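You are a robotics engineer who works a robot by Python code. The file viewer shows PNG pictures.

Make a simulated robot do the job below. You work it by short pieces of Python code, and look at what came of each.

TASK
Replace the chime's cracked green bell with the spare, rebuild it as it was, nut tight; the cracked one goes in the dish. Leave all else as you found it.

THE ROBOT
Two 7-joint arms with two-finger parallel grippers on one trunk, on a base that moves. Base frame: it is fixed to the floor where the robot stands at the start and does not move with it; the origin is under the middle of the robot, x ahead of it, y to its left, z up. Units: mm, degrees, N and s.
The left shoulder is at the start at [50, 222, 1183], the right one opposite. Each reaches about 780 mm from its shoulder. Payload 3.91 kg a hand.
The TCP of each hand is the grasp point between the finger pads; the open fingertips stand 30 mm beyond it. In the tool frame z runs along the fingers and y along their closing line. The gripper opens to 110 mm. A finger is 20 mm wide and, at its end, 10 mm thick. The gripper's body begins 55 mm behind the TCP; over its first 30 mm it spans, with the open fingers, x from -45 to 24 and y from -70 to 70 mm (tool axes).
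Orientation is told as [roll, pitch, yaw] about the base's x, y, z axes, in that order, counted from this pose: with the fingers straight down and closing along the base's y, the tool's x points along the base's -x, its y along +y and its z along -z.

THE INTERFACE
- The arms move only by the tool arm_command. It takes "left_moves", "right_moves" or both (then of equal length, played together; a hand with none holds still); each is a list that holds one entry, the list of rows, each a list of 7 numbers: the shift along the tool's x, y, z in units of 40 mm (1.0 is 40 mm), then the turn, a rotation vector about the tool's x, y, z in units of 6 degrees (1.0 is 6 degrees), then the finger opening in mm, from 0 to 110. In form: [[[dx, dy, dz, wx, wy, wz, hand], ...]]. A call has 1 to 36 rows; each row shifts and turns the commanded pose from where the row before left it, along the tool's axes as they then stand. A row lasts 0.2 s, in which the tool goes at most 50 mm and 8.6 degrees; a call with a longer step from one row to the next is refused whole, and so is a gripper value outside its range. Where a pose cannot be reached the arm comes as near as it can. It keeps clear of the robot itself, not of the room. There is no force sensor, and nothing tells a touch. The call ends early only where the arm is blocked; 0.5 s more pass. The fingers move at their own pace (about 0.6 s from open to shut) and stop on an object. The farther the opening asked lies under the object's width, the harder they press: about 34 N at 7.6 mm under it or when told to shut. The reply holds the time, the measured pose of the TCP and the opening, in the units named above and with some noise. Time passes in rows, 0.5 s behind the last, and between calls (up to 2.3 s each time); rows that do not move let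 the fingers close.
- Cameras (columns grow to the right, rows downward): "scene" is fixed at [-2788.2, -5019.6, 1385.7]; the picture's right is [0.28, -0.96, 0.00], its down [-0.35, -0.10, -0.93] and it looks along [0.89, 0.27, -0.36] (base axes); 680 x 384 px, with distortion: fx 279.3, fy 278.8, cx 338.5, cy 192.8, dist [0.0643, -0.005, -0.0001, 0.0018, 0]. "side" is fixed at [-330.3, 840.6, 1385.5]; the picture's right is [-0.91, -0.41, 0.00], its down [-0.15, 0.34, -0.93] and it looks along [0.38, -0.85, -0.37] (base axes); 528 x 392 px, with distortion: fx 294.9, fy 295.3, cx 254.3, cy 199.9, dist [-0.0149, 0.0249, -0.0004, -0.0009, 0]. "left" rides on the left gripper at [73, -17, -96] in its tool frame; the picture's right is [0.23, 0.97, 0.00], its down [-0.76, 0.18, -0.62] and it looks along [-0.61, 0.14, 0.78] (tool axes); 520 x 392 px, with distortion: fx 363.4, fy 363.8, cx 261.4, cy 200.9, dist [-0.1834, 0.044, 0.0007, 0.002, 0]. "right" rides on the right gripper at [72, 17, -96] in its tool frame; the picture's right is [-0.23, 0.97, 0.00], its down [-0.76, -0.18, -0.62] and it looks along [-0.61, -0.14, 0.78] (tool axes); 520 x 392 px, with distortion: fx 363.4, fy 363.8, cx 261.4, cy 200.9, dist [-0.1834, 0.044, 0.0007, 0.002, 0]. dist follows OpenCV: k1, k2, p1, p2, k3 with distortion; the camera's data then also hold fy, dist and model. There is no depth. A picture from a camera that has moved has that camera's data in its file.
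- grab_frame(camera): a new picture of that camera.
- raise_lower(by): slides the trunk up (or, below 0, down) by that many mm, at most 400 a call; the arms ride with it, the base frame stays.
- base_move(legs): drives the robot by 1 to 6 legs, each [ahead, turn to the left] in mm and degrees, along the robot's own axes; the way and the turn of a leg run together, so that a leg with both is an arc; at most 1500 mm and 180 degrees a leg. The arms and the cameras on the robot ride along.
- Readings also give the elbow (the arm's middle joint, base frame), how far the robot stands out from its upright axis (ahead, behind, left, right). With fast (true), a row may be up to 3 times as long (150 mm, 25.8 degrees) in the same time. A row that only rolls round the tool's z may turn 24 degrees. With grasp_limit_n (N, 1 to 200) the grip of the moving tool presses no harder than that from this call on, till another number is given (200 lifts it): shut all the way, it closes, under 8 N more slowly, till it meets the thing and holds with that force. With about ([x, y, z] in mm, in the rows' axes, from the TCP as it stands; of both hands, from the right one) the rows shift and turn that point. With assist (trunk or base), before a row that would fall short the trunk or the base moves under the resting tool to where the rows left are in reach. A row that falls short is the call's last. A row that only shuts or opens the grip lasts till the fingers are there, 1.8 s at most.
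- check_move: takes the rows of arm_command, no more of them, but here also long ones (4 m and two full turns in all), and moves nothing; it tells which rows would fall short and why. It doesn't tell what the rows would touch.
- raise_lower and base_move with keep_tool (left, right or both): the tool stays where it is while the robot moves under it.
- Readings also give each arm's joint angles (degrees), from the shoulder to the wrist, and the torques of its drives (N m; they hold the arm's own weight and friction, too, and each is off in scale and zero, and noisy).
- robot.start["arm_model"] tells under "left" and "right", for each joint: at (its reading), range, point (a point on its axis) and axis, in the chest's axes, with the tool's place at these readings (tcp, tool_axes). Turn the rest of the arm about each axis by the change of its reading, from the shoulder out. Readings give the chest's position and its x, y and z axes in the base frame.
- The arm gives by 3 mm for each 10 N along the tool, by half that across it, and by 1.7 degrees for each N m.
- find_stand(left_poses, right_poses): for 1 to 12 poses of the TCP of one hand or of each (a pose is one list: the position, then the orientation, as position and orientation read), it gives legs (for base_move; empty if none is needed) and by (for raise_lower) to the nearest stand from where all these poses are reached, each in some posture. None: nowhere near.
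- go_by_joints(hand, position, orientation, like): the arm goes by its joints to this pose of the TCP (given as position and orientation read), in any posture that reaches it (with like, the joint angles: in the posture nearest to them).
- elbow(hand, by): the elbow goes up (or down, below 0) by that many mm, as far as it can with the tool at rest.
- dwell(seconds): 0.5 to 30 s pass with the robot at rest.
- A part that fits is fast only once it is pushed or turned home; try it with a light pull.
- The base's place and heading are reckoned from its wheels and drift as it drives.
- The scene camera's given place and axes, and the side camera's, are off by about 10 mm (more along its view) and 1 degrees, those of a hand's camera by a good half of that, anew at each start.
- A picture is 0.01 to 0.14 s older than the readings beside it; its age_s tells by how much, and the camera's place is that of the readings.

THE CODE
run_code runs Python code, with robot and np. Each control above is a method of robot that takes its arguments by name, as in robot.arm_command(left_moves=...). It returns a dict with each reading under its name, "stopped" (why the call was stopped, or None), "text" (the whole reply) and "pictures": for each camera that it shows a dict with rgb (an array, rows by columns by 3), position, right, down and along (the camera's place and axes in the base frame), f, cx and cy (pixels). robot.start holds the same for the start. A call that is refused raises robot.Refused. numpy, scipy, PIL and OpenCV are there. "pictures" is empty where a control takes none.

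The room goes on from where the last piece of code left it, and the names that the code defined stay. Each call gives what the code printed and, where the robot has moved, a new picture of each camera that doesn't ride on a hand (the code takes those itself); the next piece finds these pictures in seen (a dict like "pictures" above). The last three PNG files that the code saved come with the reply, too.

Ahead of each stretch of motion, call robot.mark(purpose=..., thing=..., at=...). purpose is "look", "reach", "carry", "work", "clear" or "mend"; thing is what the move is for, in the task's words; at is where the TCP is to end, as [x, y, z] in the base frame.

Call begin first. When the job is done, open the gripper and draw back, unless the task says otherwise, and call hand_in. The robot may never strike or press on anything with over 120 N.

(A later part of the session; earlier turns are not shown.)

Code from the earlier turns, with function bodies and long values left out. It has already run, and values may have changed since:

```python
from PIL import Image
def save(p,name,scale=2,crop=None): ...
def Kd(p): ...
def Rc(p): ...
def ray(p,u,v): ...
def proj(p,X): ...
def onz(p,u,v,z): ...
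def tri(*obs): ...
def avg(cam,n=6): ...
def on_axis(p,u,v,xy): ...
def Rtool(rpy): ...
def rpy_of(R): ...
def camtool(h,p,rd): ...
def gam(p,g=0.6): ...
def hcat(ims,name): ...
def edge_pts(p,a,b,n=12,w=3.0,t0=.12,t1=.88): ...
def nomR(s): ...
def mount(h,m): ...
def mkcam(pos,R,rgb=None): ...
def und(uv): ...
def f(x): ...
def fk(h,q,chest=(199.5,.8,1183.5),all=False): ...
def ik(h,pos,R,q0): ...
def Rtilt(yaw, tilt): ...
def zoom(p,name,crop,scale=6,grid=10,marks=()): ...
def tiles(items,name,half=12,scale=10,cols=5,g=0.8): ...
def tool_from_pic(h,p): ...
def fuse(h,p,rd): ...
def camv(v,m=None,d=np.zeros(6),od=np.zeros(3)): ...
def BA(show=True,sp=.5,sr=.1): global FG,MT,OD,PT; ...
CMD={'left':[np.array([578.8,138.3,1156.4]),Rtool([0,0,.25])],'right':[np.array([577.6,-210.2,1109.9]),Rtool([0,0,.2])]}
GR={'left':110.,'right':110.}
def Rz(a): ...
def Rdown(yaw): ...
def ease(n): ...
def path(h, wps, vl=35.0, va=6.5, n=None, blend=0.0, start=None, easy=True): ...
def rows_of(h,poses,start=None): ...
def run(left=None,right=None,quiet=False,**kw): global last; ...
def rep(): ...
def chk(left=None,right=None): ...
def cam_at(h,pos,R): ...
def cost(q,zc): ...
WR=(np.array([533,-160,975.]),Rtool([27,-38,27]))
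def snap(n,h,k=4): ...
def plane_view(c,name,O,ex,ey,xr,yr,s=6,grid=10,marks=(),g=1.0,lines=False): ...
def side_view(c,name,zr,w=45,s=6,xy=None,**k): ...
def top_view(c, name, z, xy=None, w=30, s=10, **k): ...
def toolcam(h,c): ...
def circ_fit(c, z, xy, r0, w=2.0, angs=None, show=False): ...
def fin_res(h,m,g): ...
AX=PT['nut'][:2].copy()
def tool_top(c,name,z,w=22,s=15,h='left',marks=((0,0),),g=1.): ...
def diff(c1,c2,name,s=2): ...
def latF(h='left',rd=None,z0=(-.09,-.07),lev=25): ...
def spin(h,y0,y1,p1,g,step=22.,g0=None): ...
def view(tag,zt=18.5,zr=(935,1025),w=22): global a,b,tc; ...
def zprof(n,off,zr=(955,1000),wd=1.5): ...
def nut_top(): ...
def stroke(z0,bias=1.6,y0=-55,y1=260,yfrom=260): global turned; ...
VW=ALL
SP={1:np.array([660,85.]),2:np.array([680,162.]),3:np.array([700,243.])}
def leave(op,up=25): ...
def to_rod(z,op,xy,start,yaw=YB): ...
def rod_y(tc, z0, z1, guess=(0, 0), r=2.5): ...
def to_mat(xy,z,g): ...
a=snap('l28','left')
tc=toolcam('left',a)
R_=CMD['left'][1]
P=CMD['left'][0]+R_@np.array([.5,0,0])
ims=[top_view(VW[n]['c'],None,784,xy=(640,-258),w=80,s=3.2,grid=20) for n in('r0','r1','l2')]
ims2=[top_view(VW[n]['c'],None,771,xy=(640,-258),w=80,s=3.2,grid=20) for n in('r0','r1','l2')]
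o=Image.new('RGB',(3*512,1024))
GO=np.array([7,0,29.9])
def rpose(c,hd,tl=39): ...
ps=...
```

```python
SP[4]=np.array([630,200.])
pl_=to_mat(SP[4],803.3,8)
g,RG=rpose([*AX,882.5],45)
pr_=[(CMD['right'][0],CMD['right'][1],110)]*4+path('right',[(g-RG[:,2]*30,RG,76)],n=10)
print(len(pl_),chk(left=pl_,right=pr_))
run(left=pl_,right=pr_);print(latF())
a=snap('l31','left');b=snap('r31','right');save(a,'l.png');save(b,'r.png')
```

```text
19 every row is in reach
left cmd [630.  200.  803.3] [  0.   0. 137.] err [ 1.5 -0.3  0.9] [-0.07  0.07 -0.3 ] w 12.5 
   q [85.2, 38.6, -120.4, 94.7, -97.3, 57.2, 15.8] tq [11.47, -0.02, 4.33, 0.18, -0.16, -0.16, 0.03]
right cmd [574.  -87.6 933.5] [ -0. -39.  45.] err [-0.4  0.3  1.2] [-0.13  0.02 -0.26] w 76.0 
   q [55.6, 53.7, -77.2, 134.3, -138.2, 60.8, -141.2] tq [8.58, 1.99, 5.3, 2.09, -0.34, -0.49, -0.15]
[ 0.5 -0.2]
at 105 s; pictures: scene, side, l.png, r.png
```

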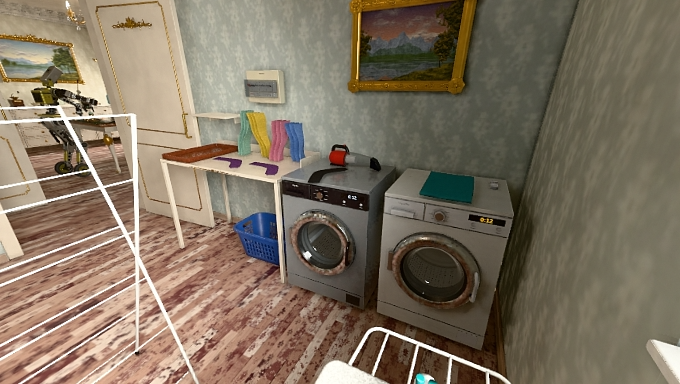

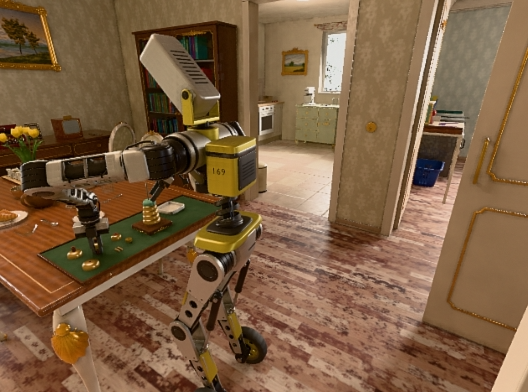

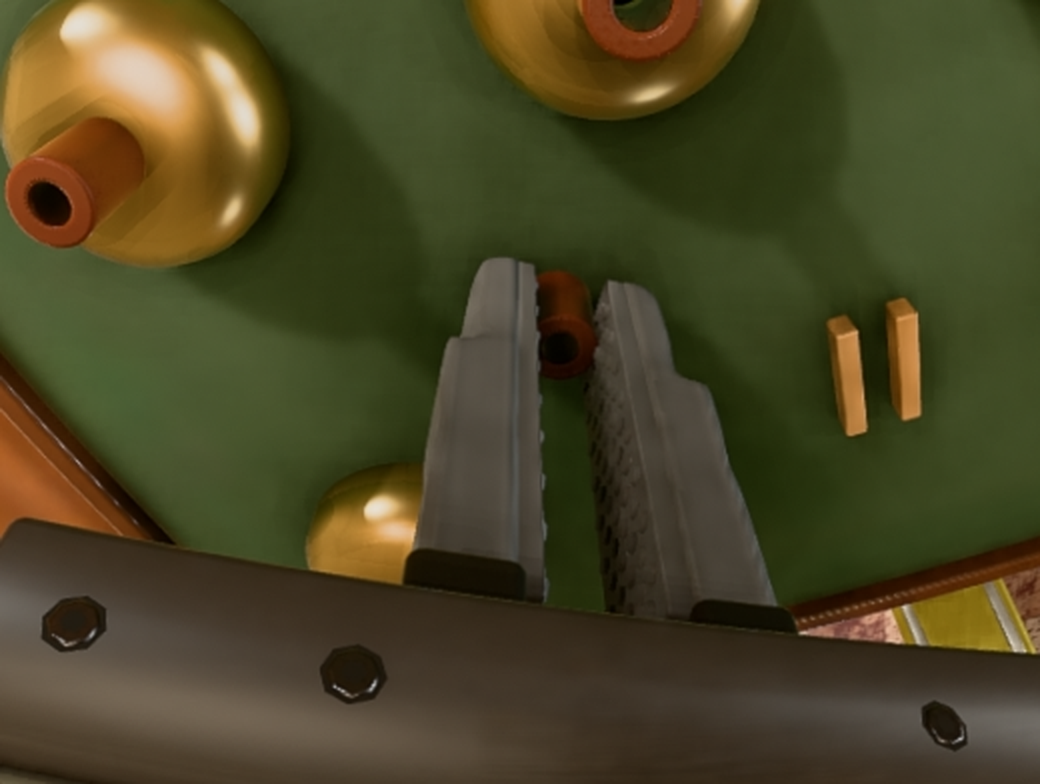

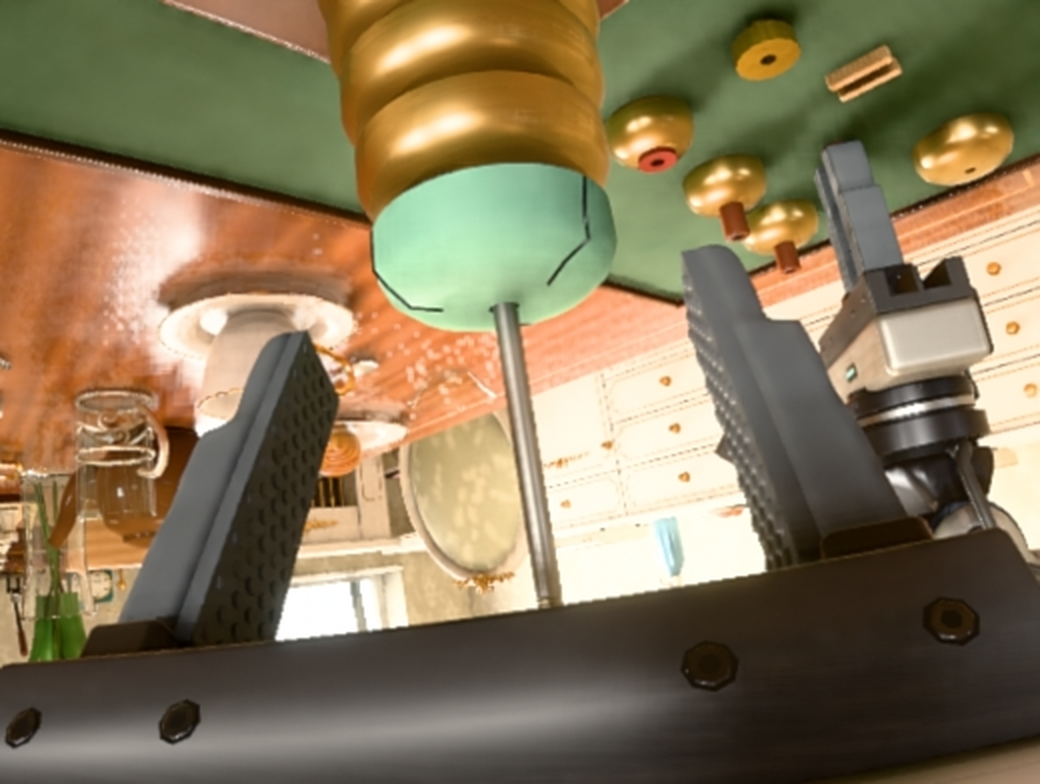

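```python
def cmdcam(n):
    v=VW[n];c=cam_at(v['h'],*v['cmd']);c['rgb']=v['p']['rgb'];return c
c=cmdcam('r31')
th=np.radians(np.arange(0,360,15));d=np.r_[AX-c['position'][:2],0];d/=np.linalg.norm(d);ex=np.cross(d,[0,0,1.])
def toplane(c,X):
    X=np.atleast_2d(X);o=c['position'];t=((np.r_[AX,0]-o)@d)/((X-o)@d);Y=o+(X-o)*t[:,None];return np.c_[(Y-np.r_[AX,0])@ex,Y[:,2]]
mk=list(toplane(c,np.c_[AX[0]+28*np.cos(th),AX[1]+28*np.sin(th),882.5+0*th]))+[(0,z) for z in range(902,990,5)]
side_view(c,'s.png',(860,960),40,12,grid=5,marks=mk)
for n in('l17','l19','l22','l26','r31'):print(n,proj(VW[n]['c'],PT['spare']).round(1))
tiles([(n,VW[n]['p'],*proj(VW[n]['c'],PT['spare'])[0]) for n in('l17','l19','l22','l26','r31')],'t.png')
```

```text
l17 [[ 27.6 208.5]]
l19 [[ 41.8 191.7]]
l22 [[ 40.8 192.6]]
l26 [[ 41.3 192.6]]
r31 [[484.7  84.8]]
at 105 s; pictures: s.png, t.png
```

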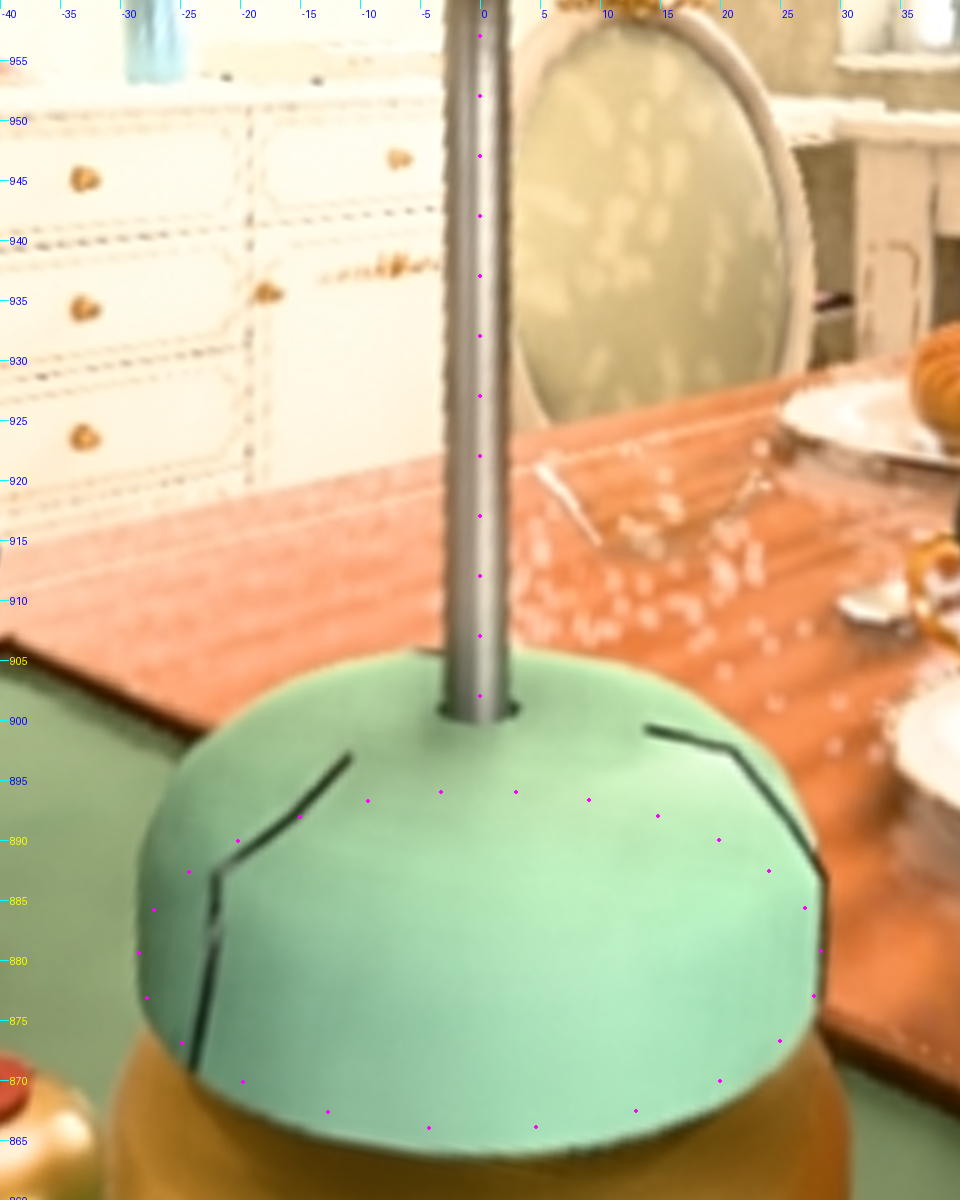

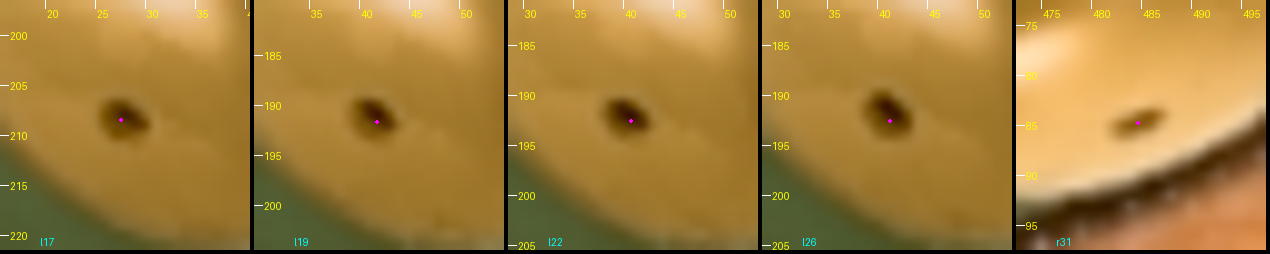

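```python
robot.mark(purpose='reach',thing='the cracked green bell',at=[587,-74,909])
g,RG=rpose([AX[0],AX[1],881.0],45)
pr_=path('right',[(g,RG,66)],n=4)
SO=np.array([-6,0,33.0]);RS=Rtilt(137,-26)
def spose(c): return np.array(c,float)-RS@SO
sg=spose([583.3,267,768.3])
P=CMD['left'][0].copy();R_=CMD['left'][1]
pl_=[(P-[0,0,.4],R_,8),(P-[0,0,.4],R_,18),(P,R_,26),(P+[0,0,12],R_,28)]
GR['left']=28
pl_+=path('left',[(P+[0,0,50],R_,34),(sg+[0,0,75],RS,72),(sg+[0,0,28],RS,72)],blend=20,vl=28,start=pl_[-1][:2])
print([(q[0].round().tolist(),round(q[2])) for q in pl_],chk(left=pl_,right=pr_))
run(left=pl_,right=pr_)
a=snap('l32','left');b=snap('r32','right');save(a,'l.png')
c=cmdcam('r32');d=np.r_[AX-c['position'][:2],0];d/=np.linalg.norm(d);ex=np.cross(d,[0,0,1.])
mk=list(toplane(c,np.c_[AX[0]+28*np.cos(th),AX[1]+28*np.sin(th),881+0*th]))+[(0,z) for z in range(901,990,5)]
side_view(c,'s.png',(850,930),50,10,grid=5,marks=mk)
```

```text
[([630.0, 200.0, 803.0], 8), ([630.0, 200.0, 803.0], 18), ([630.0, 200.0, 803.0], 26), ([630.0, 200.0, 815.0], 28), ([630.0, 200.0, 832.0], 31), ([627.0, 204.0, 850.0], 35), ([616.0, 220.0, 859.0], 44), ([601.0, 240.0, 865.0], 55), ([587.0, 259.0, 871.0], 65), ([578.0, 271.0, 865.0], 72), ([577.0, 273.0, 845.0], 72), ([577.0, 273.0, 829.0], 72)] every row is in reach
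left cmd [576.7 273.2 828.6] [  0.  26. 137.] err [ 0.  -0.9 -0.4] [-0.27 -0.16 -0.14] w 72.3 
   q [84.5, 72.7, -123.5, 116.8, -118.3, 30.9, 12.8] tq [7.02, -0.11, 4.63, 0.92, -0.15, -0.48, 0.03]
right cmd [587.4 -74.2 908.6] [ -0. -39.  45.] err [0.7 0.9 0.3] [-0.21  0.21 -0.2 ] w 65.8 
   q [53.5, 49.4, -78.9, 128.6, -141.7, 58.7, -141.6] tq [9.18, 1.51, 5.33, 2.47, -0.28, -0.49, -0.12]
at 108 s; pictures: scene, side, l.png, s.png
```

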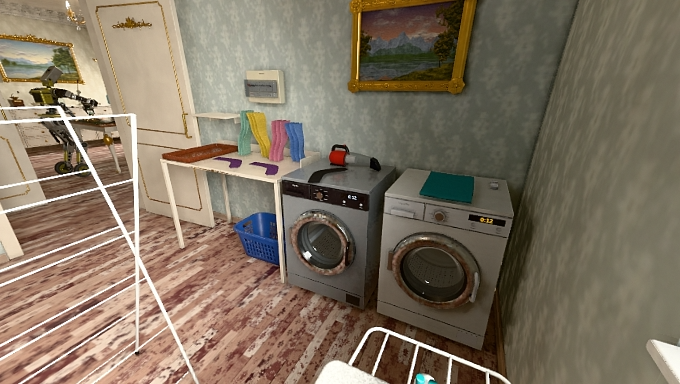

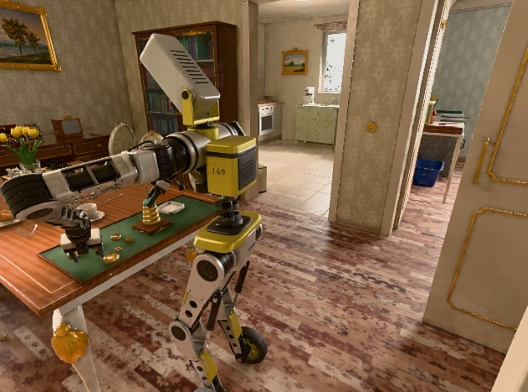

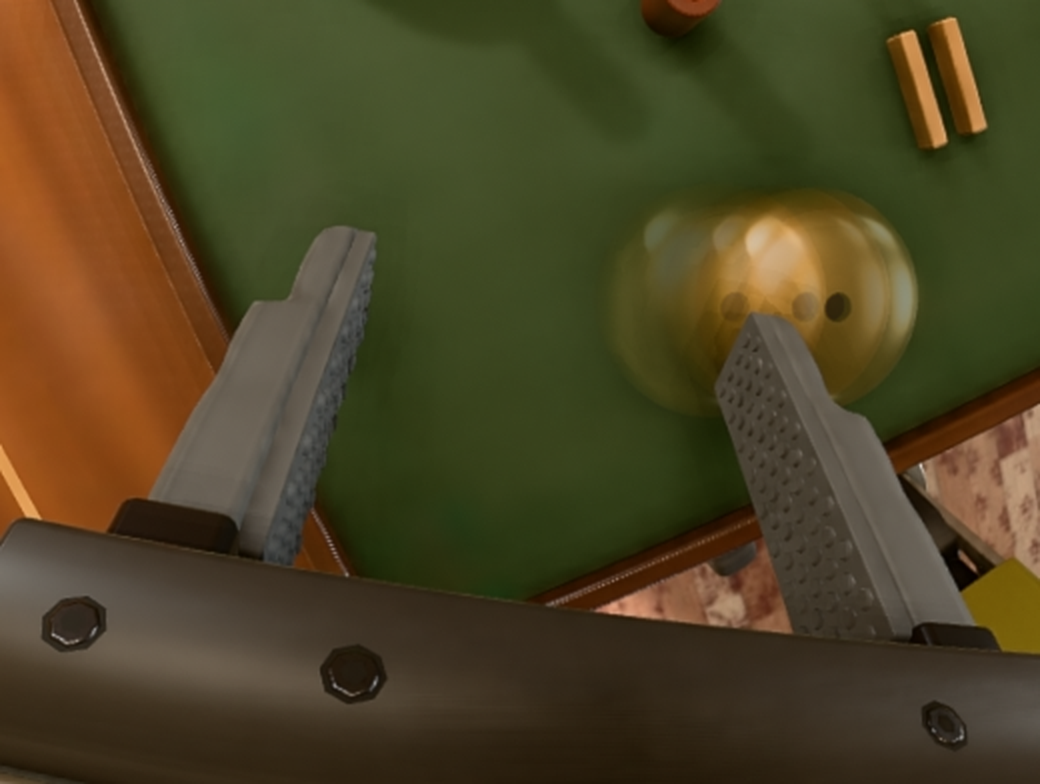

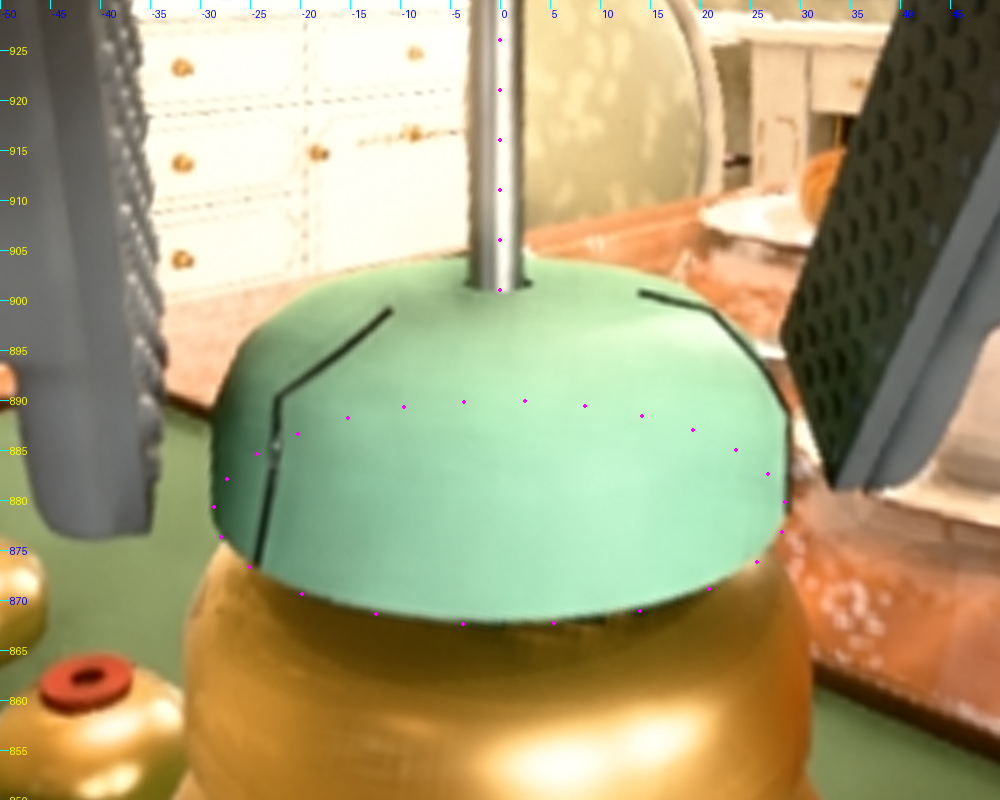

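```python
a=snap('l33','left');b=snap('r33','right');save(a,'l.png');save(b,'r.png')
zoom(seen['side'],'s.png',(40,200,180,290),8)
print(np.abs(avg('left',2)['rgb'].astype(int)-a['rgb']).max())
```

```text
4
at 108 s; pictures: l.png, r.png, s.png
```

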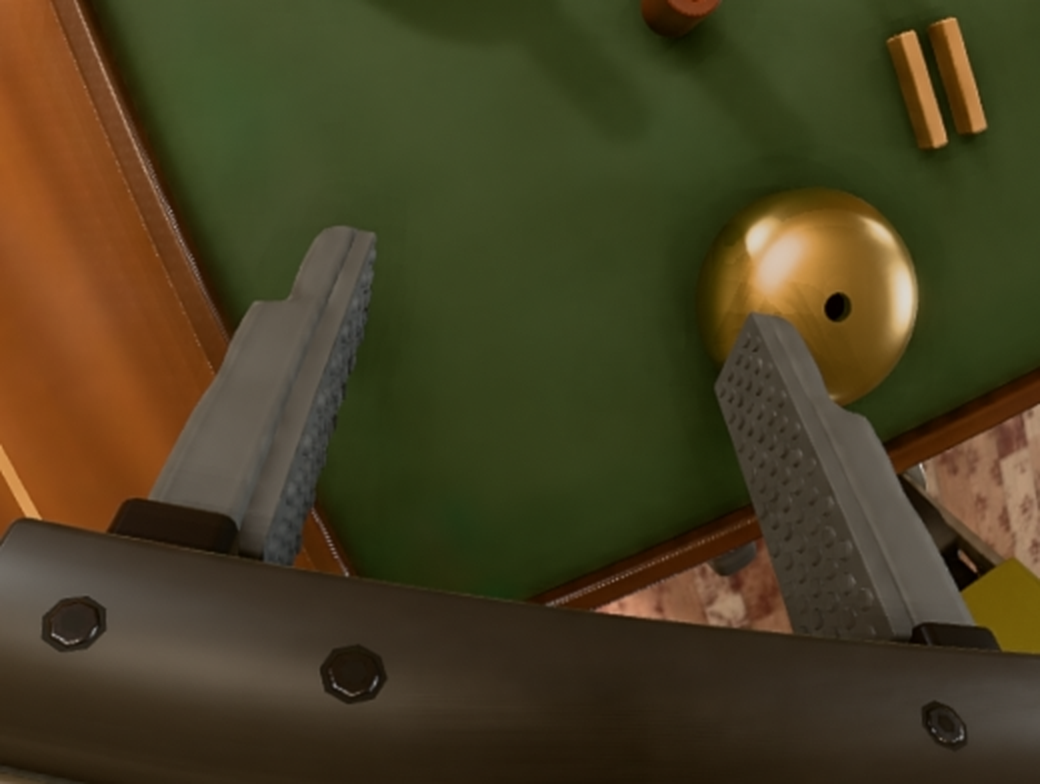

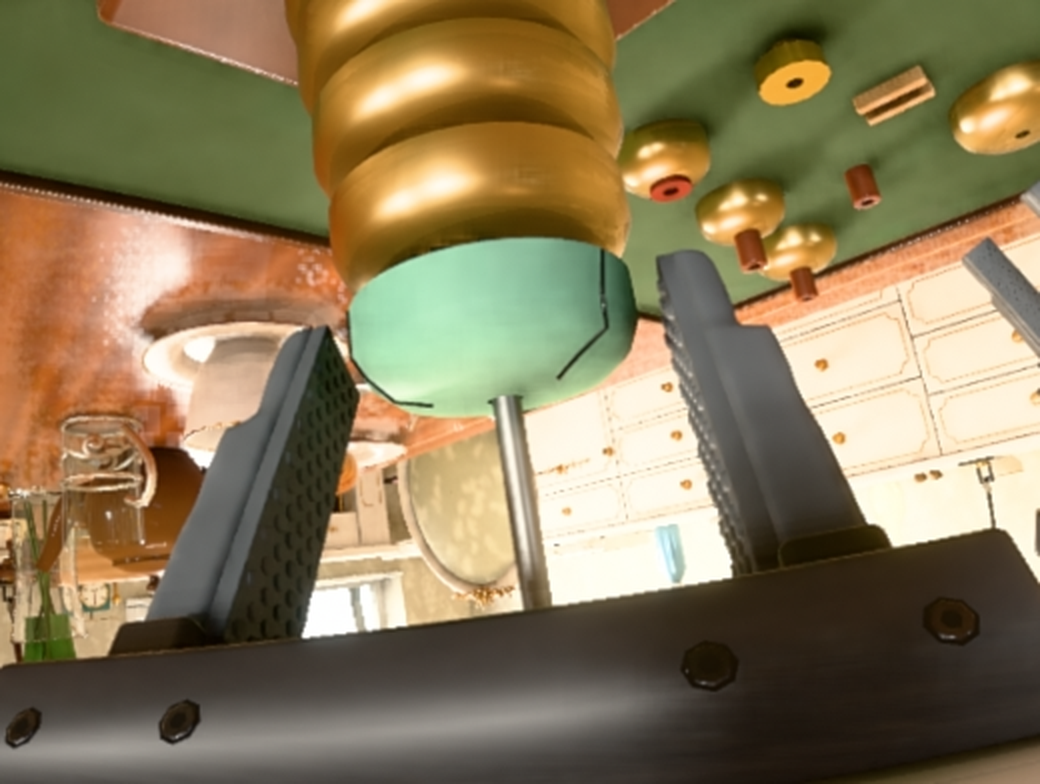

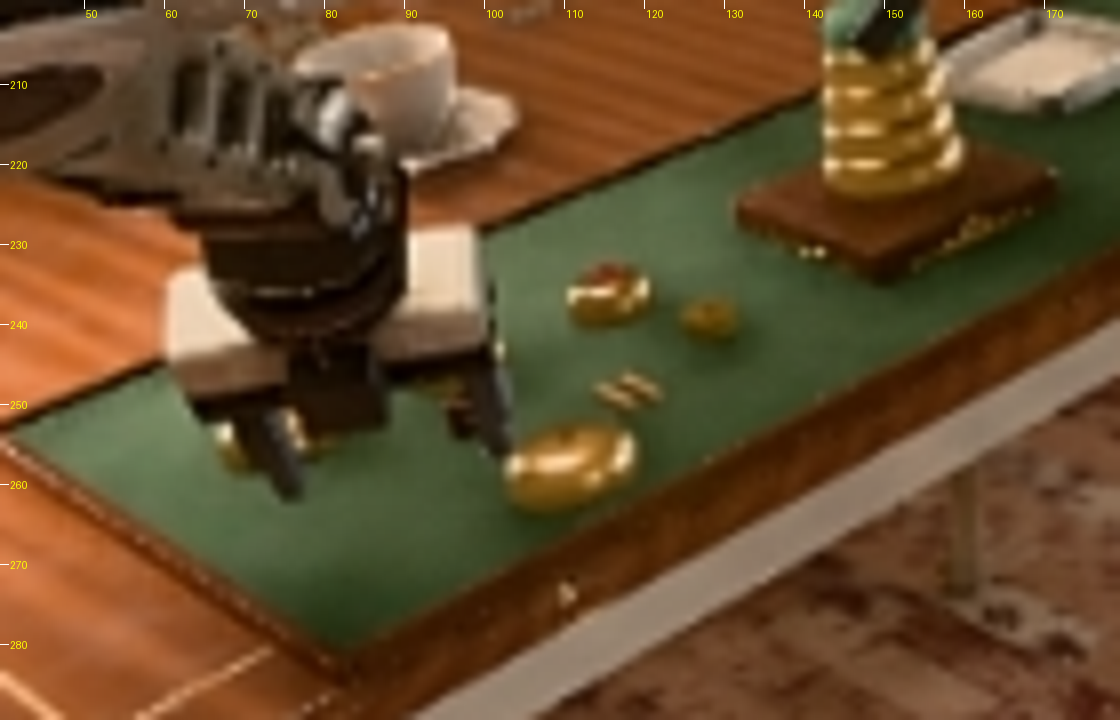

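```python
X,e=tri((a,418.3,153.0),(b,510.8,66.3));print(X,e)
c=cmdcam('l33');X0=onz(c,418.3,153,788.2);print(X0,circ_fit(c,788.2,X0[:2],3.3,1.5))
top_view(c,'t.png',769,xy=(560,200),w=80,s=5,grid=10)
```

```text
[551.03385588 205.33191251 787.53737327] [0.3, 0.3]
[551.43378281 206.74173117 788.2       ] (array([551.25, 206.69]), np.float64(3.39), 72, 0.06)
at 108 s; pictures: t.png
```

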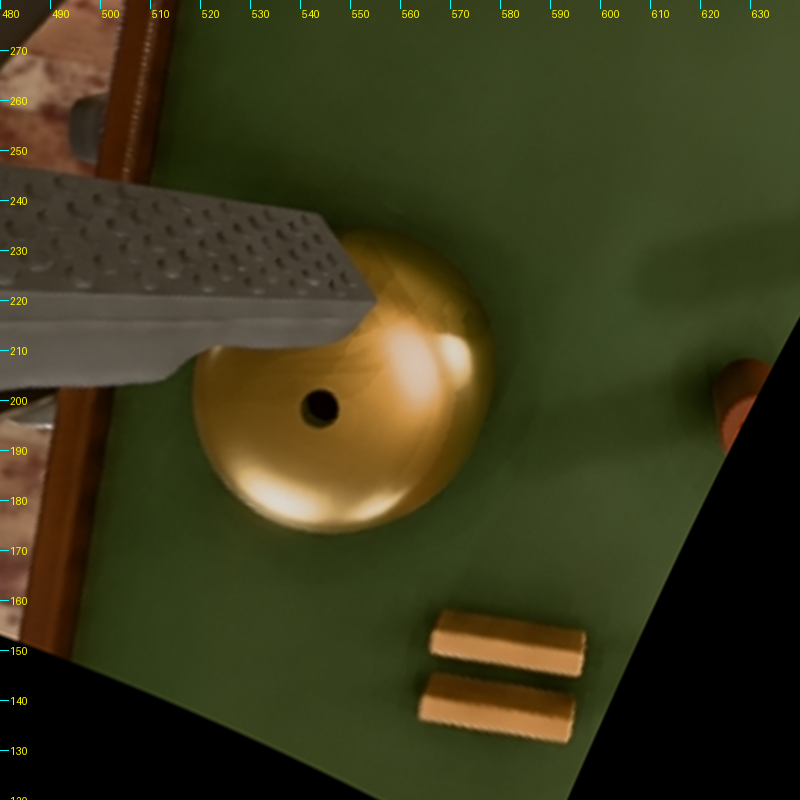

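```python
robot.mark(purpose='carry',thing='the cracked green bell',at=[635,-254,803])
g=CMD['right'][0]+RG@np.array([0,.3,0])
pr_=[(g,RG,59),(g,RG,55),(g,RG,50.5),(g,RG,50.5)]
sg=spose([551.3,206.7,768.3])
P=CMD['left'][0].copy()
pl_=path('left',[(P+[-3,-6,12],RS,72),(sg+[3,6,40],RS,72),(sg+[0,0,24],RS,72)],blend=10,n=7)
run(left=pl_,right=pr_,quiet=True);print(last['right_width'],last['right_joint torques'])
b=snap('r34','right');a=snap('l34','left');save(a,'l.png')
c=cmdcam('l34');print(circ_fit(c,788.2,(551.3,206.7),3.3,1.5))
save(b,'r.png')
```

```text
53.2 [8.88, 1.85, 5.26, 2.42, -0.33, -0.46, -0.13]
(array([550.94, 206.35]), np.float64(3.36), 72, 0.03)
at 109 s; pictures: scene, side, l.png, r.png
```

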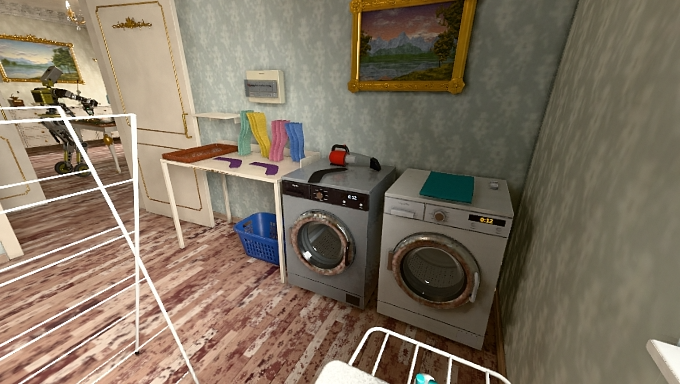

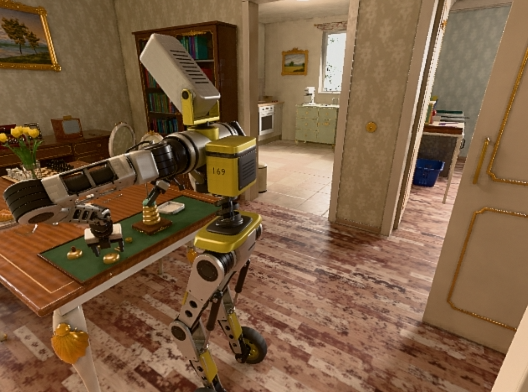

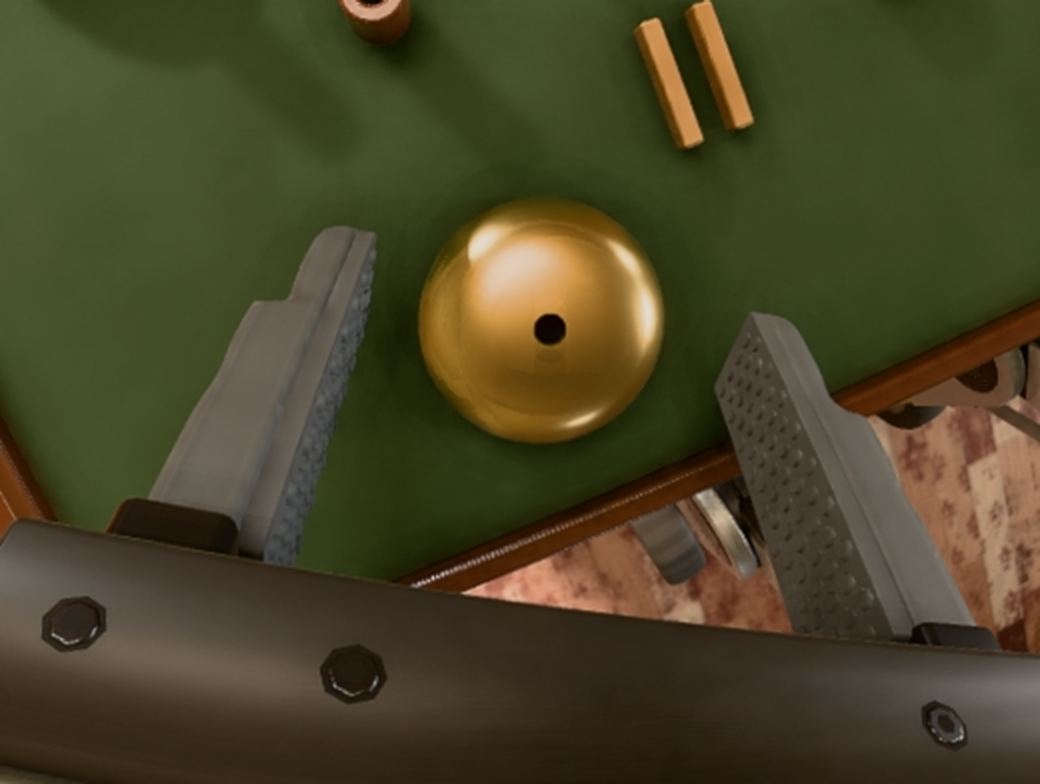

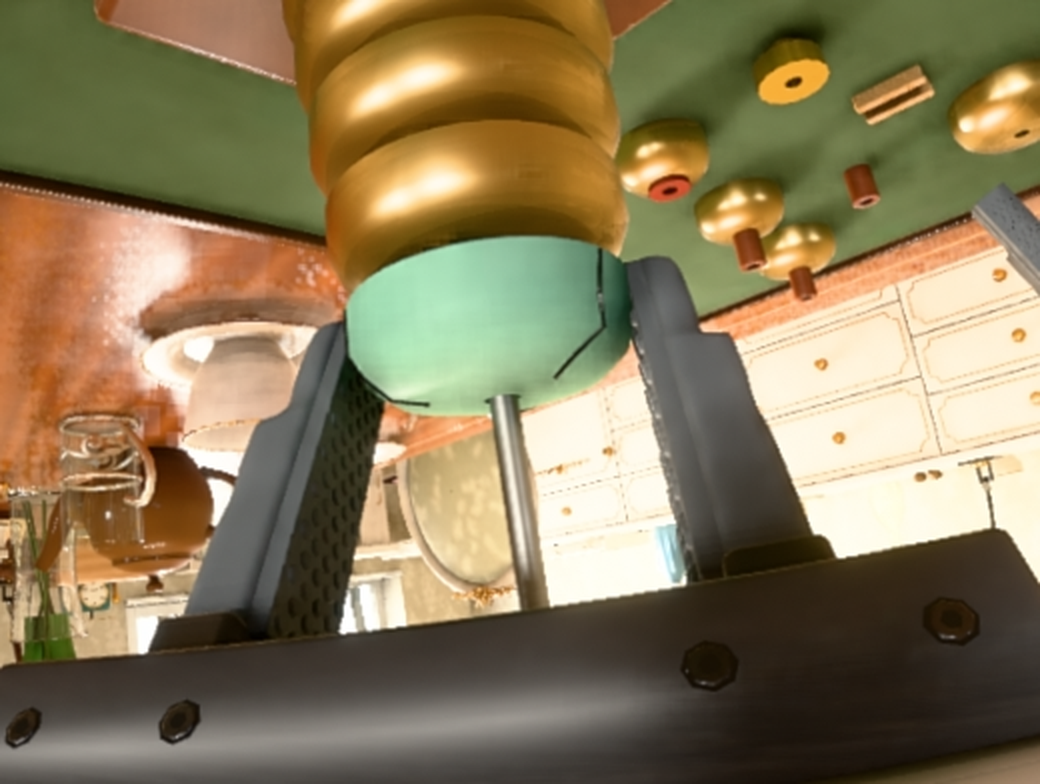

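```python
pr_=path('right',[(CMD['right'][0]+[0,0,118],None,50.5)],n=11)
sg=spose([551.0,206.4,768.0])
pl_=path('left',[(sg,RS,66)],n=5)
run(left=pl_,right=pr_);print(latF())
b=snap('r35','right');a=snap('l35','left');save(a,'l.png');save(b,'r.png')
c=cmdcam('l35');print(circ_fit(c,788.2,(551,206.4),3.3,1.5))
```

```text
left cmd [544.4 212.6 800.3] [ -0.  26. 137.] err [ 0.8 -0.7  0.4] [ 0.2  -0.05 -0.01] w 66.2 
   q [71.8, 65.0, -117.7, 121.8, -142.6, 36.4, 38.2] tq [7.47, 1.83, 4.21, 1.91, -0.27, -0.36, 0.04]
right cmd [ 587.1  -74.  1026.6] [ -0. -39.  45.] err [0.7 0.3 1. ] [-0.13  0.02 -0.26] w 53.2 
   q [68.8, 49.3, -69.1, 134.9, -120.5, 71.8, -141.1] tq [10.16, 0.49, 5.8, 0.28, -0.39, -0.53, -0.09]
[ 1.8 -1.3]
(array([550.87, 206.71]), np.float64(3.37), 72, 0.02)
at 112 s; pictures: scene, side, l.png, r.png
```

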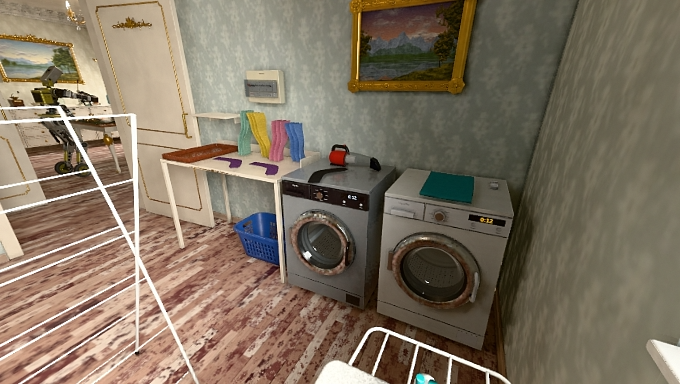

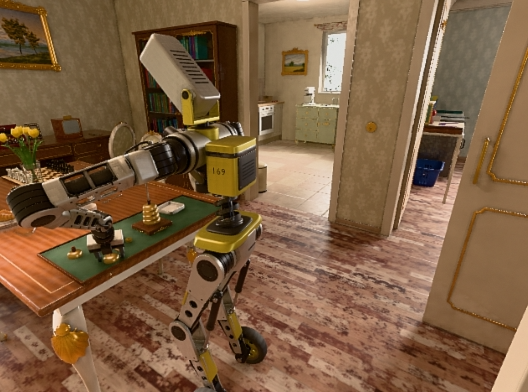

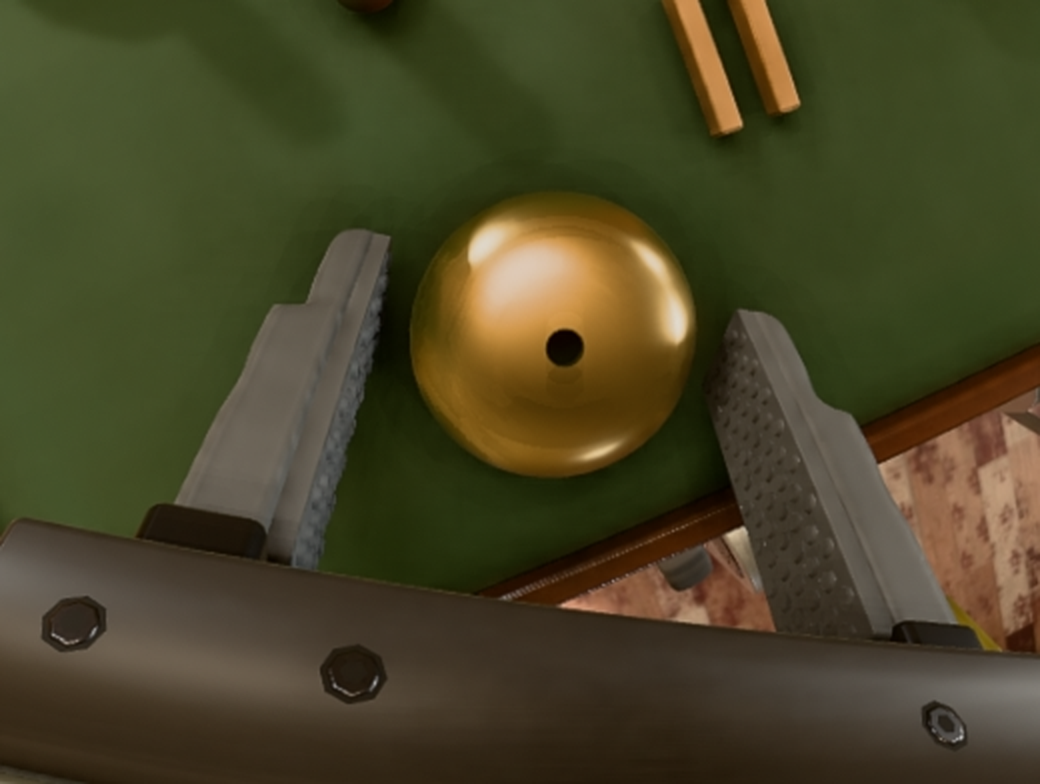

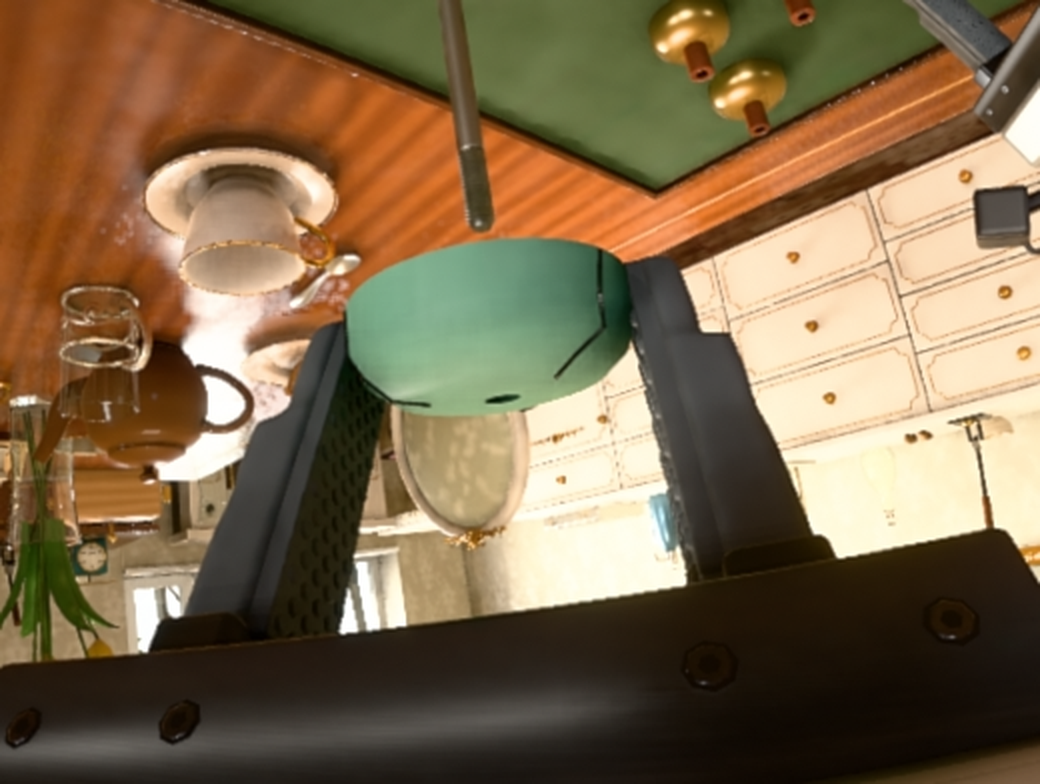

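```python
print(circ_fit(c,776,(551,206.4),28,1.5,angs=np.r_[20:70:3,200:250:3]))
d_,RD=rpose([645,-250,773.8],22)
P=CMD['right'][0]
pr_=path('right',[([592,-150,1022],Rtilt(38,39),50.5),(d_+[0,0,120],RD,50.5),(d_+[0,0,14],RD,50.5)],blend=40,vl=30)
pr_+=path('right',[(d_,RD,50.5)],n=3,start=pr_[-1][:2])
P=CMD['left'][0]+[-.1,.2,-.3]
pl_=[(P,RS,60),(P,RS,56),(P,RS,49),(P,RS,49)]
t=chk(right=pr_);print(t,[q[0].round().tolist() for q in pr_])
if 'short' not in t:
    run(left=pl_,right=pr_)
    b=snap('r36','right');a=snap('l36','left');save(a,'l.png');save(b,'r.png')
```

```text
(array([550.58, 206.74]), np.float64(28.07), 30, 0.06)
every row is in reach [[588.0, -91.0, 1026.0], [590.0, -114.0, 1024.0], [593.0, -139.0, 1018.0], [599.0, -165.0, 1005.0], [607.0, -189.0, 985.0], [616.0, -213.0, 962.0], [625.0, -235.0, 938.0], [630.0, -250.0, 912.0], [633.0, -255.0, 883.0], [633.0, -255.0, 856.0], [633.0, -255.0, 833.0], [633.0, -255.0, 815.0], [633.0, -255.0, 811.0], [633.0, -255.0, 806.0], [633.0, -255.0, 801.0]]
left cmd [544.3 212.8 800. ] [  0.  26. 137.] err [ 0.  -0.9  0. ] [ 0.2  -0.05 -0.01] w 54.2 
   q [71.9, 65.2, -117.8, 121.9, -142.3, 36.4, 37.8] tq [7.83, 1.72, 4.06, 1.89, -0.23, -0.42, 0.03]
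right cmd [ 632.6 -255.   801.4] [  0. -39.  22.] err [ 2.2 -0.9  1.9] [-0.08  0.19  0.4 ] w 53.2 
   q [39.4, 66.3, -77.7, 110.6, -152.9, 34.1, -132.1] tq [7.54, 5.9, 5.29, 2.52, -0.31, -0.34, -0.06]
at 116 s; pictures: scene, side, l.png, r.png
```

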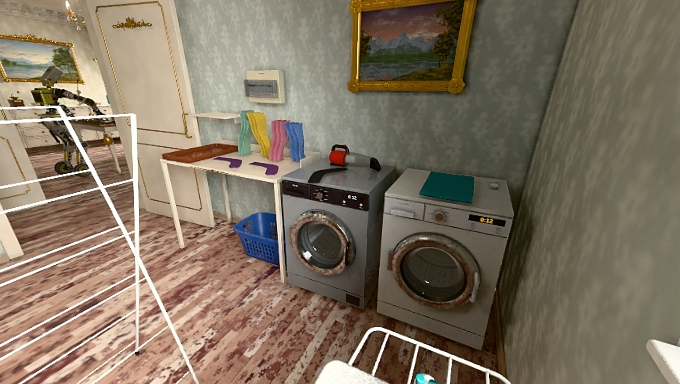

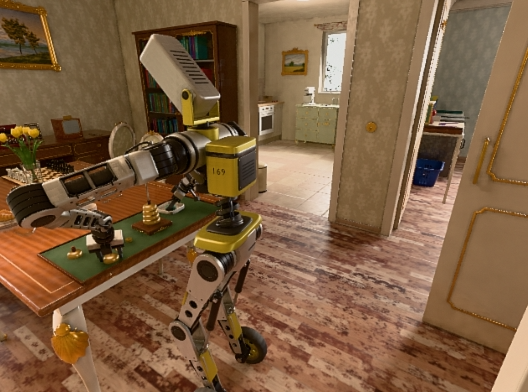

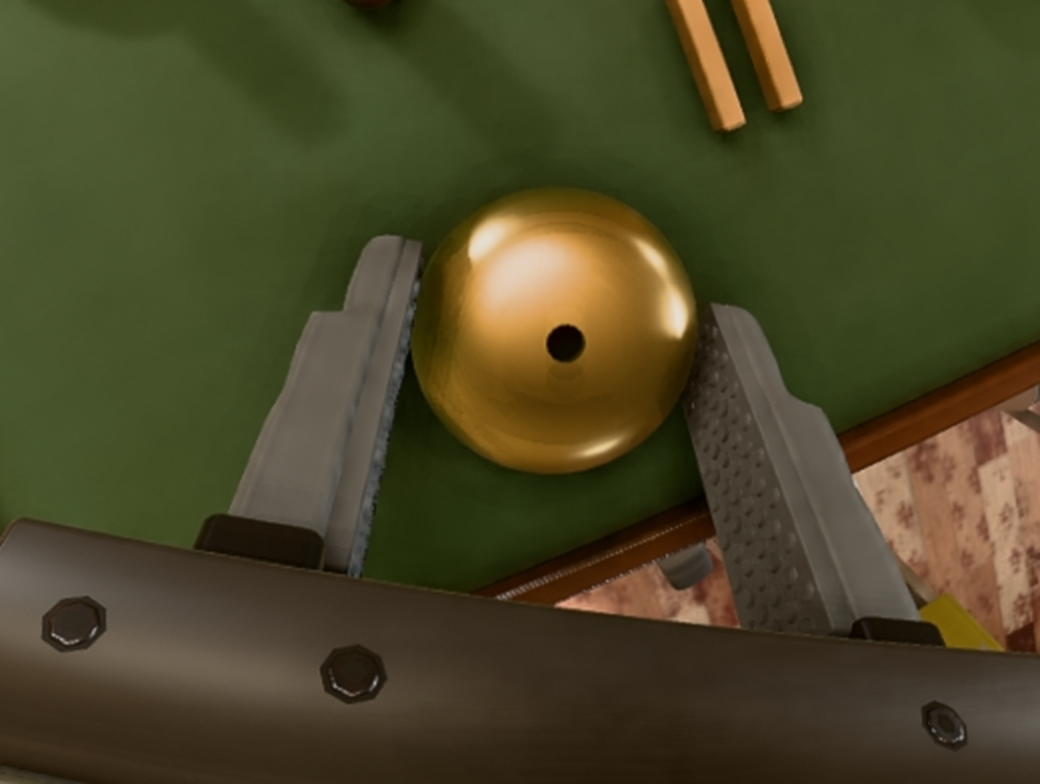

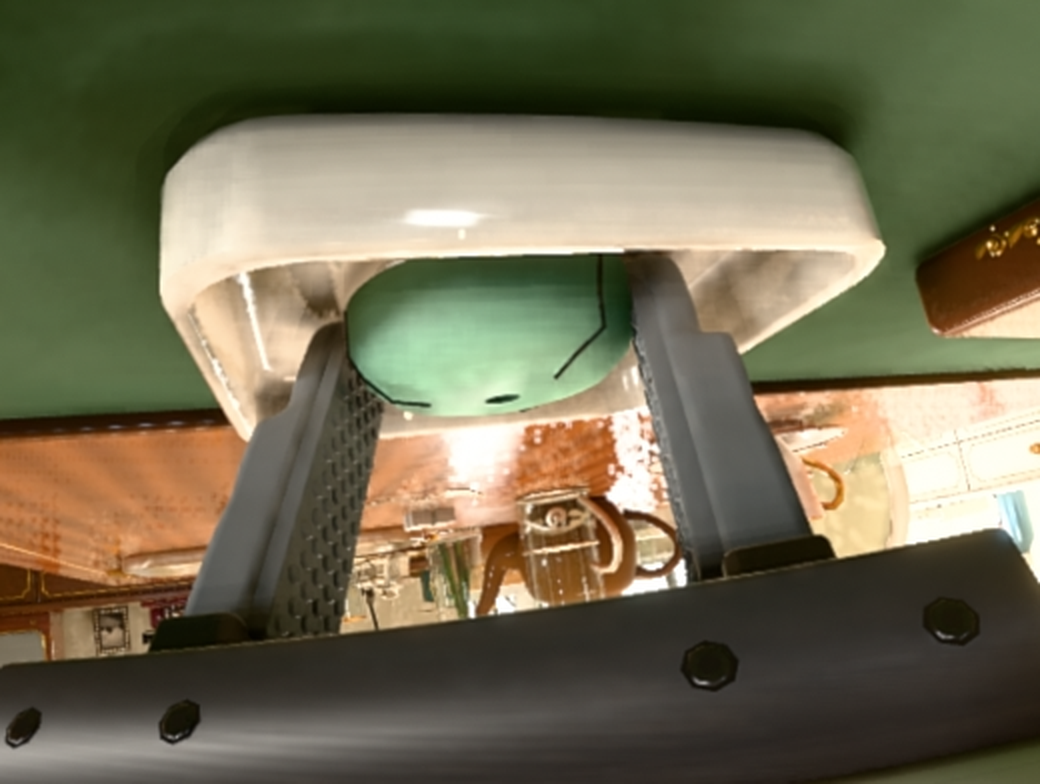

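```python
c=cmdcam('l36');hc=circ_fit(c,788.2,(551,206.4),3.3,1.5);oc=circ_fit(c,776,(551,206.4),28,1.5,angs=np.r_[20:70:3,200:250:3]);print(hc,oc)
SO2=RS.T@(np.r_[hc[0],768.2]-CMD['left'][0]);print(SO2)
P=CMD['right'][0]-[0,0,1.8]
robot.mark(purpose='clear',thing='the cracked green bell',at=[633,-255,840])
run(right=[(P,RD,50.5),(P,RD,58),(P,RD,65),(P+[0,0,12],RD,65)],quiet=True)
b=snap('r37','right');save(b,'r0.png')
robot.mark(purpose='carry',thing='the spare bell',at=[590,-58,915])
P=CMD['right'][0]
pr_=path('right',[(P+[-10,0,55],RD,68),(WR[0],WR[1],110)],blend=25,vl=28)
tp=lambda c_:np.array(c_,float)-RS@SO2
RX=np.array([596.3,-64.1])
pl_=path('left',[(tp([551,206,830]),RS,49),(tp([580,70,1010]),RS,49),(tp([*RX,1018]),RS,49),(tp([*RX,1000]),RS,49)],blend=22,vl=27)
t=chk(left=pl_,right=pr_);print(t,[(q[0]+RS@SO2).round().tolist() for q in pl_])
if 'short' not in t:
    run(left=pl_,right=pr_)
    b=snap('r38','right');a=snap('l38','left');save(a,'l.png')
    side_view(b,'s.png',(865,1030),45,7,grid=5,marks=[(0,z) for z in range(860,1060,5)])
```

```text
(array([551.42, 206.4 ]), np.float64(3.37), 72, 0.02) (array([551.06, 206.47]), np.float64(28.11), 27, 0.1)
[-5.31640431 -0.20836841 32.77711093]
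every row is in reach [[551.0, 206.0, 783.0], [551.0, 206.0, 803.0], [552.0, 204.0, 825.0], [554.0, 193.0, 847.0], [557.0, 176.0, 869.0], [561.0, 158.0, 893.0], [565.0, 140.0, 918.0], [569.0, 120.0, 943.0], [573.0, 101.0, 969.0], [578.0, 82.0, 994.0], [581.0, 57.0, 1010.0], [585.0, 28.0, 1012.0], [588.0, 0.0, 1014.0], [592.0, -25.0, 1016.0], [594.0, -47.0, 1016.0], [596.0, -61.0, 1012.0], [596.0, -64.0, 1000.0]]
left cmd [ 589.1  -57.7 1031.8] [  0.  26. 137.] err [ 0.3 -1.3  1.3] [ 0.13  0.01 -0.06] w 54.2 
   q [101.7, 15.5, -97.0, 112.3, -103.0, 67.2, 58.1] tq [11.34, 0.87, 5.73, -0.84, -0.5, -0.36, -0.01]
right cmd [ 533. -160.  975.] [ 27. -38.  27.] err [-0.4  0.9  0.1] [ 0.05 -0.09 -0.3 ] w 109.8 
   q [54.6, 81.3, -71.6, 138.0, -95.1, 38.2, -164.9] tq [5.74, 3.94, 5.02, 1.25, 0.11, -0.67, -0.11]
at 121 s; pictures: scene, side, r0.png, l.png, s.png
```

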